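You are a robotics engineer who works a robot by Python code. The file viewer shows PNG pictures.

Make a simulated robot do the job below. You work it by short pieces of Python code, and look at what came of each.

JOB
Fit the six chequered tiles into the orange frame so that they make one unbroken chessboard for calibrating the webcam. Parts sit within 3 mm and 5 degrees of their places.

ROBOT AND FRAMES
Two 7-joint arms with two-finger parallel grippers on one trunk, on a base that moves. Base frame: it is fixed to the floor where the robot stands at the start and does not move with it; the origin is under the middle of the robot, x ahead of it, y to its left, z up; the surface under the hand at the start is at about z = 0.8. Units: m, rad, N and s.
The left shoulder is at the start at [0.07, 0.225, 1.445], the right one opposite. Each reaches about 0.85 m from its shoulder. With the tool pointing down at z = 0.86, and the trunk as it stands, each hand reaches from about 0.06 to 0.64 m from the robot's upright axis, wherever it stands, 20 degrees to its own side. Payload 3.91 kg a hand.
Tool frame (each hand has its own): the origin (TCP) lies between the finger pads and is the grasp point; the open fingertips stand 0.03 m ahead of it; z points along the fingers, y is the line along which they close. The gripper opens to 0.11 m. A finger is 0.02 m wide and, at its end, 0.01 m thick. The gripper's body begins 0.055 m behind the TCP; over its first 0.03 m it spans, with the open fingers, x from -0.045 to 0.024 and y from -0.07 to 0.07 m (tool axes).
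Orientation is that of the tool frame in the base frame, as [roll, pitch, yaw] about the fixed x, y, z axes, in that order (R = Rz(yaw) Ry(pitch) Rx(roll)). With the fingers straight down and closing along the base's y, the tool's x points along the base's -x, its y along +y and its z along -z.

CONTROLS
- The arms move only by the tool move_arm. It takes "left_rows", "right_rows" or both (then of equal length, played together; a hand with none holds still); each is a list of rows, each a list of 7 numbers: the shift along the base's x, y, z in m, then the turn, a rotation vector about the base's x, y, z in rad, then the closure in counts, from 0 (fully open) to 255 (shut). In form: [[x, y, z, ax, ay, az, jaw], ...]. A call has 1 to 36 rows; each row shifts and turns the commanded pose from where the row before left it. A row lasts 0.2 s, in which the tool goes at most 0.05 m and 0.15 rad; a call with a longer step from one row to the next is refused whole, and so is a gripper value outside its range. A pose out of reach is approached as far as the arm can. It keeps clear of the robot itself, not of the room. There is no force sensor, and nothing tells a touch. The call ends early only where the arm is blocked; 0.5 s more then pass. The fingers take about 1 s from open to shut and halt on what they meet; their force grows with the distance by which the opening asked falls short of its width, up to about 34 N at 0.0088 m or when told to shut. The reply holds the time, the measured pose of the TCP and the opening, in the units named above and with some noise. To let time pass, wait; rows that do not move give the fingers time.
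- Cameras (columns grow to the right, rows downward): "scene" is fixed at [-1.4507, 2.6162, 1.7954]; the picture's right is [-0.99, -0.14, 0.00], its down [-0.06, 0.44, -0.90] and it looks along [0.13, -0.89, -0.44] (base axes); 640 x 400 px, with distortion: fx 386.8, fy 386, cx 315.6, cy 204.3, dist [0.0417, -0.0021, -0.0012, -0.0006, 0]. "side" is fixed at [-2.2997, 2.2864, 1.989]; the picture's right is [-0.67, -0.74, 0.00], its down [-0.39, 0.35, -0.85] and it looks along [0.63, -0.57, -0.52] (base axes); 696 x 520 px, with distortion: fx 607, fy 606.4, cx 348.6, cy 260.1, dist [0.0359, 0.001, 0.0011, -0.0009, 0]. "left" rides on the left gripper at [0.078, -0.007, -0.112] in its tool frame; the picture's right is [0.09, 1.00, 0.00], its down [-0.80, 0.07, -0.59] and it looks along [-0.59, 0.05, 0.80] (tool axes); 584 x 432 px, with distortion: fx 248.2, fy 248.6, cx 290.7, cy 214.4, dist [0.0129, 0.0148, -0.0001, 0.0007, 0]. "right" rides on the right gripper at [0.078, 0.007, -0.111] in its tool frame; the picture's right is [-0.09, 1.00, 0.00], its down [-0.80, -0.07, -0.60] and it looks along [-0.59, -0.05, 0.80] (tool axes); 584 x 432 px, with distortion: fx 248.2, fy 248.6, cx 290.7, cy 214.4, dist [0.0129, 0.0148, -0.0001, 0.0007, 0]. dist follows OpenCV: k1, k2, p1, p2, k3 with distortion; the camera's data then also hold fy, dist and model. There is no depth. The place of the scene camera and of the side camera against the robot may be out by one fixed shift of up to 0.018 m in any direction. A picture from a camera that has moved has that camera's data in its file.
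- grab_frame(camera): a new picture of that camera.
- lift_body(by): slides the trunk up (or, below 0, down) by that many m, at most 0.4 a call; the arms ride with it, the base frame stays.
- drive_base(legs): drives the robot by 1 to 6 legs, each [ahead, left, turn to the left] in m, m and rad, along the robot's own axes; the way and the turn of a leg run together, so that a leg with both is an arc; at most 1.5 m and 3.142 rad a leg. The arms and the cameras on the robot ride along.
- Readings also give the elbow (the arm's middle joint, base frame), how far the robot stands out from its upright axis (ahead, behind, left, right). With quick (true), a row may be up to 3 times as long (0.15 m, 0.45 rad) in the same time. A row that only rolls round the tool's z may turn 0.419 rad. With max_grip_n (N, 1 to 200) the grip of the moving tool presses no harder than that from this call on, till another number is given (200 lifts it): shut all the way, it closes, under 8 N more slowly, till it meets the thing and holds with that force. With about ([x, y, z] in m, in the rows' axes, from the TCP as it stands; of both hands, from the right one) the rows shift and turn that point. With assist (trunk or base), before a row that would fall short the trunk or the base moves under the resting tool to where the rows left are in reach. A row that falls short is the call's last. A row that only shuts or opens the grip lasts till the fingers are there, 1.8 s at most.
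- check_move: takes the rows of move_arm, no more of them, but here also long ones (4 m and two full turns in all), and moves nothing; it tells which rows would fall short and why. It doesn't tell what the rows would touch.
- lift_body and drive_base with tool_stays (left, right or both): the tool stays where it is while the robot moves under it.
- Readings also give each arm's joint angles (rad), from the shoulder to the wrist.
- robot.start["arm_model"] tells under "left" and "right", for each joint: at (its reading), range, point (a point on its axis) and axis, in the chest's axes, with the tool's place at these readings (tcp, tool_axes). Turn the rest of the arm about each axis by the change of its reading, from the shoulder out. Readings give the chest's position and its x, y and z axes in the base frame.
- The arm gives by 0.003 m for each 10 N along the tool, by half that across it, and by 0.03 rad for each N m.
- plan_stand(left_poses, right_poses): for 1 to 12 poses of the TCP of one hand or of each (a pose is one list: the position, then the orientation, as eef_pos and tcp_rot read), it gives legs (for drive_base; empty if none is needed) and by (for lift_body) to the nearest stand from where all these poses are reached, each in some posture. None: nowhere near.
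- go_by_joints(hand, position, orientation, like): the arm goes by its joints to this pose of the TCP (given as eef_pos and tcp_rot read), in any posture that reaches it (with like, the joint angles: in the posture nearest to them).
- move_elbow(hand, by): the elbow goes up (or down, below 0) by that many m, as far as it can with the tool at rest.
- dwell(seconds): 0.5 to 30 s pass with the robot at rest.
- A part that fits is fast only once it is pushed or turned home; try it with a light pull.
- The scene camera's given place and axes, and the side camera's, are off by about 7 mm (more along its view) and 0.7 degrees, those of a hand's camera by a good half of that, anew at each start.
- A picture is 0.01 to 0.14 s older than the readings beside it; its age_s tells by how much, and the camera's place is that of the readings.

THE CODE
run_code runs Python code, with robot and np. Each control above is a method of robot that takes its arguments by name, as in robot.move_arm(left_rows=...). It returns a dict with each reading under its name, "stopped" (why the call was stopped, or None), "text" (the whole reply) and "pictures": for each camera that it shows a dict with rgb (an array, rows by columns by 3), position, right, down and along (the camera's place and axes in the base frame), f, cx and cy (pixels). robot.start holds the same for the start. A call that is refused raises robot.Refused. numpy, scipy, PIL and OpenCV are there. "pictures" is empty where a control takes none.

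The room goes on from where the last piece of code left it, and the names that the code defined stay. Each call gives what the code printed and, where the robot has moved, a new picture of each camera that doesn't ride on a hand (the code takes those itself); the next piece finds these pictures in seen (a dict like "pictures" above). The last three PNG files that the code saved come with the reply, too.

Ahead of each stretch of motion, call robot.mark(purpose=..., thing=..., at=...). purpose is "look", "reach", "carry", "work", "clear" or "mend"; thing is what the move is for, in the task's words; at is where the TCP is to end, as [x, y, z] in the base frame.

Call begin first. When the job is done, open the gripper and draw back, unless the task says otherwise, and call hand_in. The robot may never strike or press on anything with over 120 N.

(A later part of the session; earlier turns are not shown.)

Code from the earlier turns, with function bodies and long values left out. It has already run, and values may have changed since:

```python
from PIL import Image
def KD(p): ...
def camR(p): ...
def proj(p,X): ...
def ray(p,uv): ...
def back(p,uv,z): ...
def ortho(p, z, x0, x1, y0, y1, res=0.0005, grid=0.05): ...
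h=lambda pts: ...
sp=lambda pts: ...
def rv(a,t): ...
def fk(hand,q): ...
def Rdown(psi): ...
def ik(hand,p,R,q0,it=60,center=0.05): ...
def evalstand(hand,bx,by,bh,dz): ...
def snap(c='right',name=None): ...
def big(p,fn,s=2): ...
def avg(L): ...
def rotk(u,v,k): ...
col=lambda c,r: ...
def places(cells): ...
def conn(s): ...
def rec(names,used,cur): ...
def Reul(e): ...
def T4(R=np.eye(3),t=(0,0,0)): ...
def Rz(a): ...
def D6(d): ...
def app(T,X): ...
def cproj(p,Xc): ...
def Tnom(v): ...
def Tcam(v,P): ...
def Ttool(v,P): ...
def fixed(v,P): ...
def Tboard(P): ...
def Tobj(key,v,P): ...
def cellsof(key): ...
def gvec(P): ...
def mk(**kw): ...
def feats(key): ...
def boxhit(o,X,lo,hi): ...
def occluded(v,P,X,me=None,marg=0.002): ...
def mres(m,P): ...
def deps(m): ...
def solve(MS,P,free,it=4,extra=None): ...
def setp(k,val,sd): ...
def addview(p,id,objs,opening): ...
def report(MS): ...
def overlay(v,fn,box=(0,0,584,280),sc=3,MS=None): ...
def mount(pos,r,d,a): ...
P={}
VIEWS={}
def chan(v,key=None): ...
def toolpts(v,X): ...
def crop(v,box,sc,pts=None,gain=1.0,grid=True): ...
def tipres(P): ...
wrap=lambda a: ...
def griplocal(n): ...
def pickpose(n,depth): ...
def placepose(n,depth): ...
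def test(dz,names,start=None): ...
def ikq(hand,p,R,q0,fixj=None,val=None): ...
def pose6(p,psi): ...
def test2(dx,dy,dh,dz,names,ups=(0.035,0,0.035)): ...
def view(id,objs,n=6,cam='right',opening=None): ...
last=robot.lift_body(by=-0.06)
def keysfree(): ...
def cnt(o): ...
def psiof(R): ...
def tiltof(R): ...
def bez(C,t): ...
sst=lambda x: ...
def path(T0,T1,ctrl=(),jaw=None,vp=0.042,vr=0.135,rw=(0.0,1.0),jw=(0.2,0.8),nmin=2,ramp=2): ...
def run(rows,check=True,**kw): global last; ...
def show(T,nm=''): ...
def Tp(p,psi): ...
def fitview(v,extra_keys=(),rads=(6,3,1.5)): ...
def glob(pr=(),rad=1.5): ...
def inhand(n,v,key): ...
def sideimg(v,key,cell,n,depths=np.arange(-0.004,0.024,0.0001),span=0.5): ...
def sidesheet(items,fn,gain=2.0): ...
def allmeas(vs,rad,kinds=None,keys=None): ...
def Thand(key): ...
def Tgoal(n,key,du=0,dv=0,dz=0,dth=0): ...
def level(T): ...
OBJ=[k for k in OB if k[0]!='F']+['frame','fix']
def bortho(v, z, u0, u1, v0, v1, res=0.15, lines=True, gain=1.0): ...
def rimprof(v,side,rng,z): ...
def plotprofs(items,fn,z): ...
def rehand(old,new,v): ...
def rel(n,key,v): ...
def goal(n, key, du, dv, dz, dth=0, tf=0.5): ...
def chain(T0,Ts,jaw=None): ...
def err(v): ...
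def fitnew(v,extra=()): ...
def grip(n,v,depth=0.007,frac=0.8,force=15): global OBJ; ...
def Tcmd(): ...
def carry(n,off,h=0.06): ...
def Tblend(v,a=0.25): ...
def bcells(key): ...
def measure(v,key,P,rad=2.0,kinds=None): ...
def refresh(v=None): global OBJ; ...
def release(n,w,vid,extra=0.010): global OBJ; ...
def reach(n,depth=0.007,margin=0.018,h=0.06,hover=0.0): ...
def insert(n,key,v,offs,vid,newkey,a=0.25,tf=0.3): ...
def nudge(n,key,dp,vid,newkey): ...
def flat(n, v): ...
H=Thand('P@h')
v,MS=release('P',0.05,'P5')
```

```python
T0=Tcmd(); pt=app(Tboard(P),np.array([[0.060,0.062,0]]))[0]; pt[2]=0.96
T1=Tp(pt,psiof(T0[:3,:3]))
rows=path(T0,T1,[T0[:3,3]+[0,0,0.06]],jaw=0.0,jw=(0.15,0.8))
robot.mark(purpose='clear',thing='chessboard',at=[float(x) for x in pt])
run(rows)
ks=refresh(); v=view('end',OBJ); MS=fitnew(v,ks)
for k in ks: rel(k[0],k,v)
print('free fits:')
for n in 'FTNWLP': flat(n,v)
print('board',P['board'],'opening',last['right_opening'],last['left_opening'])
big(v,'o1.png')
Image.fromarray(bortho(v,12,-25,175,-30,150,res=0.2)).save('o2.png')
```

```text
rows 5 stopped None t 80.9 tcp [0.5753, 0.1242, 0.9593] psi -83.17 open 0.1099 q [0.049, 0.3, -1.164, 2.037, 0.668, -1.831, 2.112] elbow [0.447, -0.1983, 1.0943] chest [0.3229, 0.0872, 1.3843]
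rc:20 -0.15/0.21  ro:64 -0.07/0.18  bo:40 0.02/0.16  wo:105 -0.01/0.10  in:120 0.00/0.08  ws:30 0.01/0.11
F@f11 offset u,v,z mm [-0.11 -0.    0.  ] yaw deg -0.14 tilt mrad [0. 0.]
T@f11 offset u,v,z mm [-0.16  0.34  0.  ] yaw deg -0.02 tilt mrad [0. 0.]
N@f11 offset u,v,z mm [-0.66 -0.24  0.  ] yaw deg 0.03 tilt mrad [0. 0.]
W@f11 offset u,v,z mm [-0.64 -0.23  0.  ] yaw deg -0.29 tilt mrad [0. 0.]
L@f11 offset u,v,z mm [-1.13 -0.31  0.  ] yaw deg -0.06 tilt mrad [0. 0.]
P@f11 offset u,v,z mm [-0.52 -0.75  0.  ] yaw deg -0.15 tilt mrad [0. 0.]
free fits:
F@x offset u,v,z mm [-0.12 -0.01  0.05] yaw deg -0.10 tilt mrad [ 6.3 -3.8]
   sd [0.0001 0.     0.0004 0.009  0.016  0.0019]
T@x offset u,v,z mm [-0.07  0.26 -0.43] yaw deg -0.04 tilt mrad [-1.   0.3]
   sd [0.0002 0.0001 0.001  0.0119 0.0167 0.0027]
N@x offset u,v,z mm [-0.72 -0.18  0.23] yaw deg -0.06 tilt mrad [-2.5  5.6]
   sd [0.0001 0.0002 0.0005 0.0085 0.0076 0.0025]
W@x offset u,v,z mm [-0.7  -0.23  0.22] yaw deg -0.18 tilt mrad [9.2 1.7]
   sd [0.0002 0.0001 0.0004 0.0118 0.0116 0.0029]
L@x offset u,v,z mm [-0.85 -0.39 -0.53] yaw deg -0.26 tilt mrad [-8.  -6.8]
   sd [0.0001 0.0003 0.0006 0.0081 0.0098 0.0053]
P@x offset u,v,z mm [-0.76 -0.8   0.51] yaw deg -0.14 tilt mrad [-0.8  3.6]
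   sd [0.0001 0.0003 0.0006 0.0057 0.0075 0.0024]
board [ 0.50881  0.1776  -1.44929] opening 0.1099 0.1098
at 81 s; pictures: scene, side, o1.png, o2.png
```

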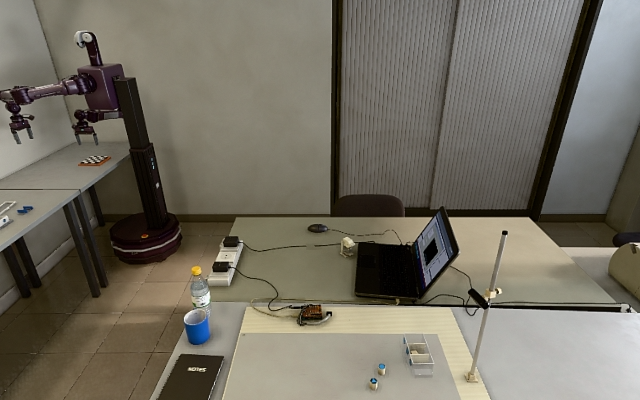

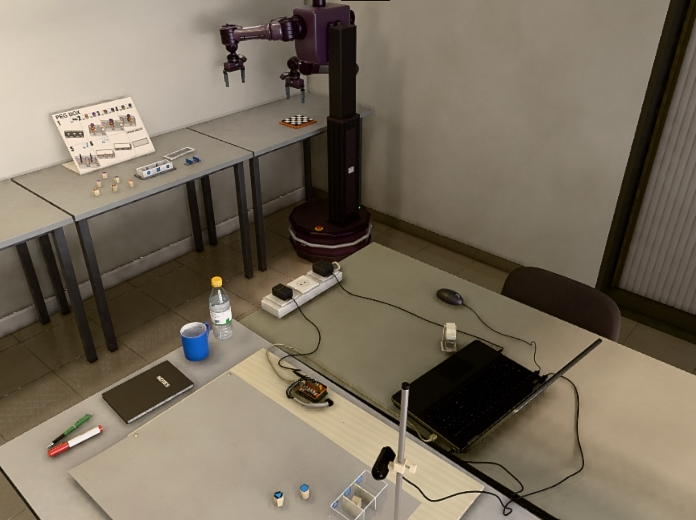

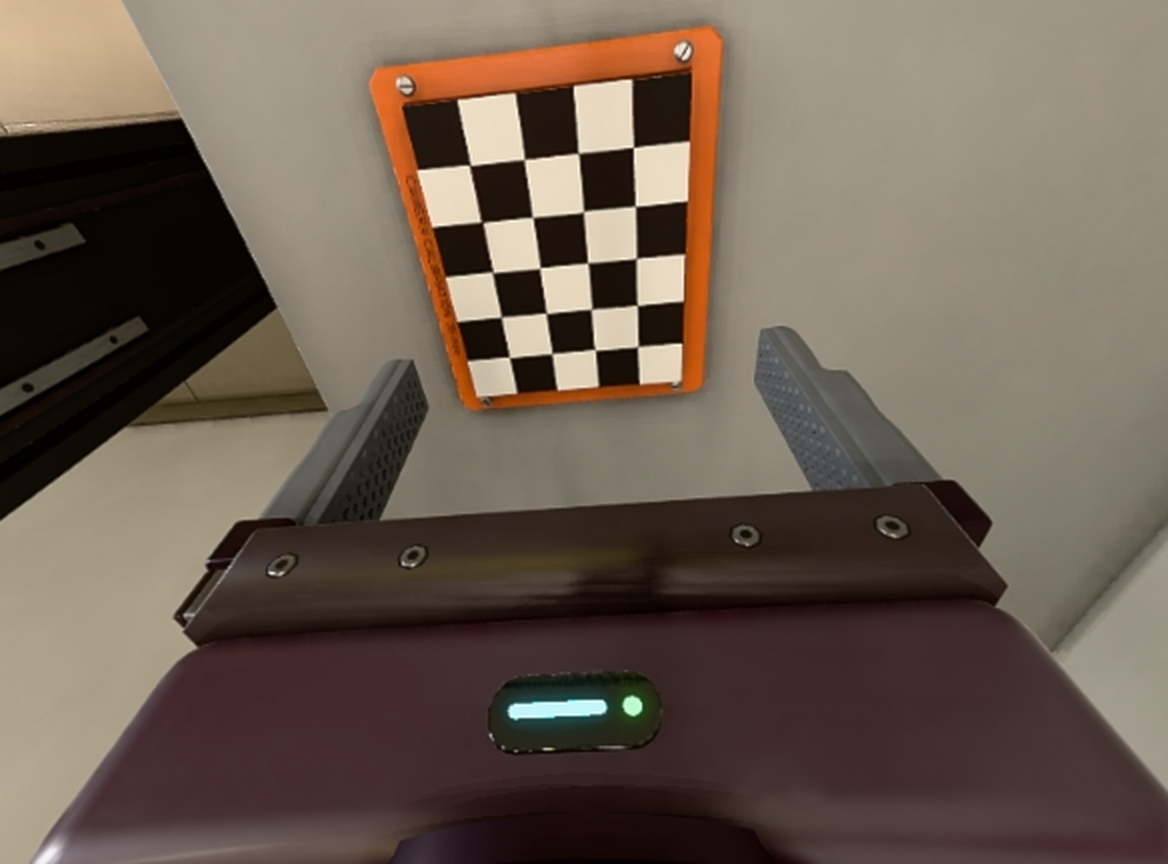

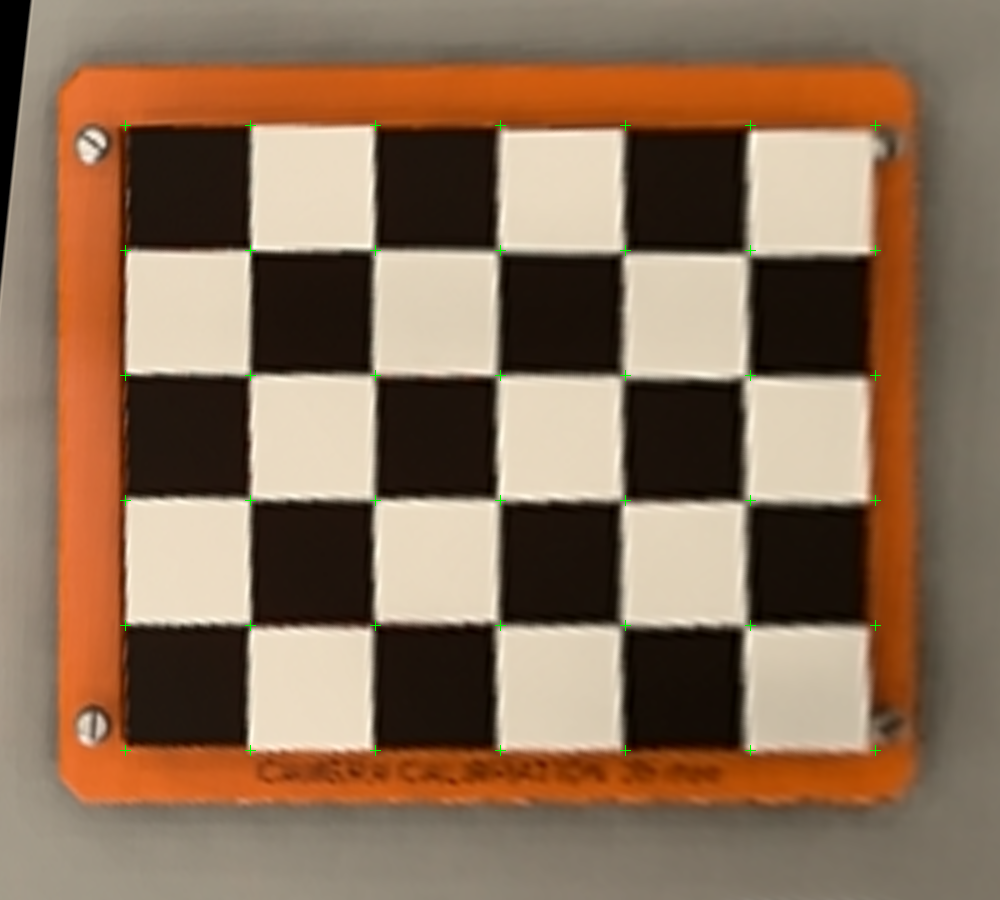

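Request:
hand_in()

```text
Handed in.
```

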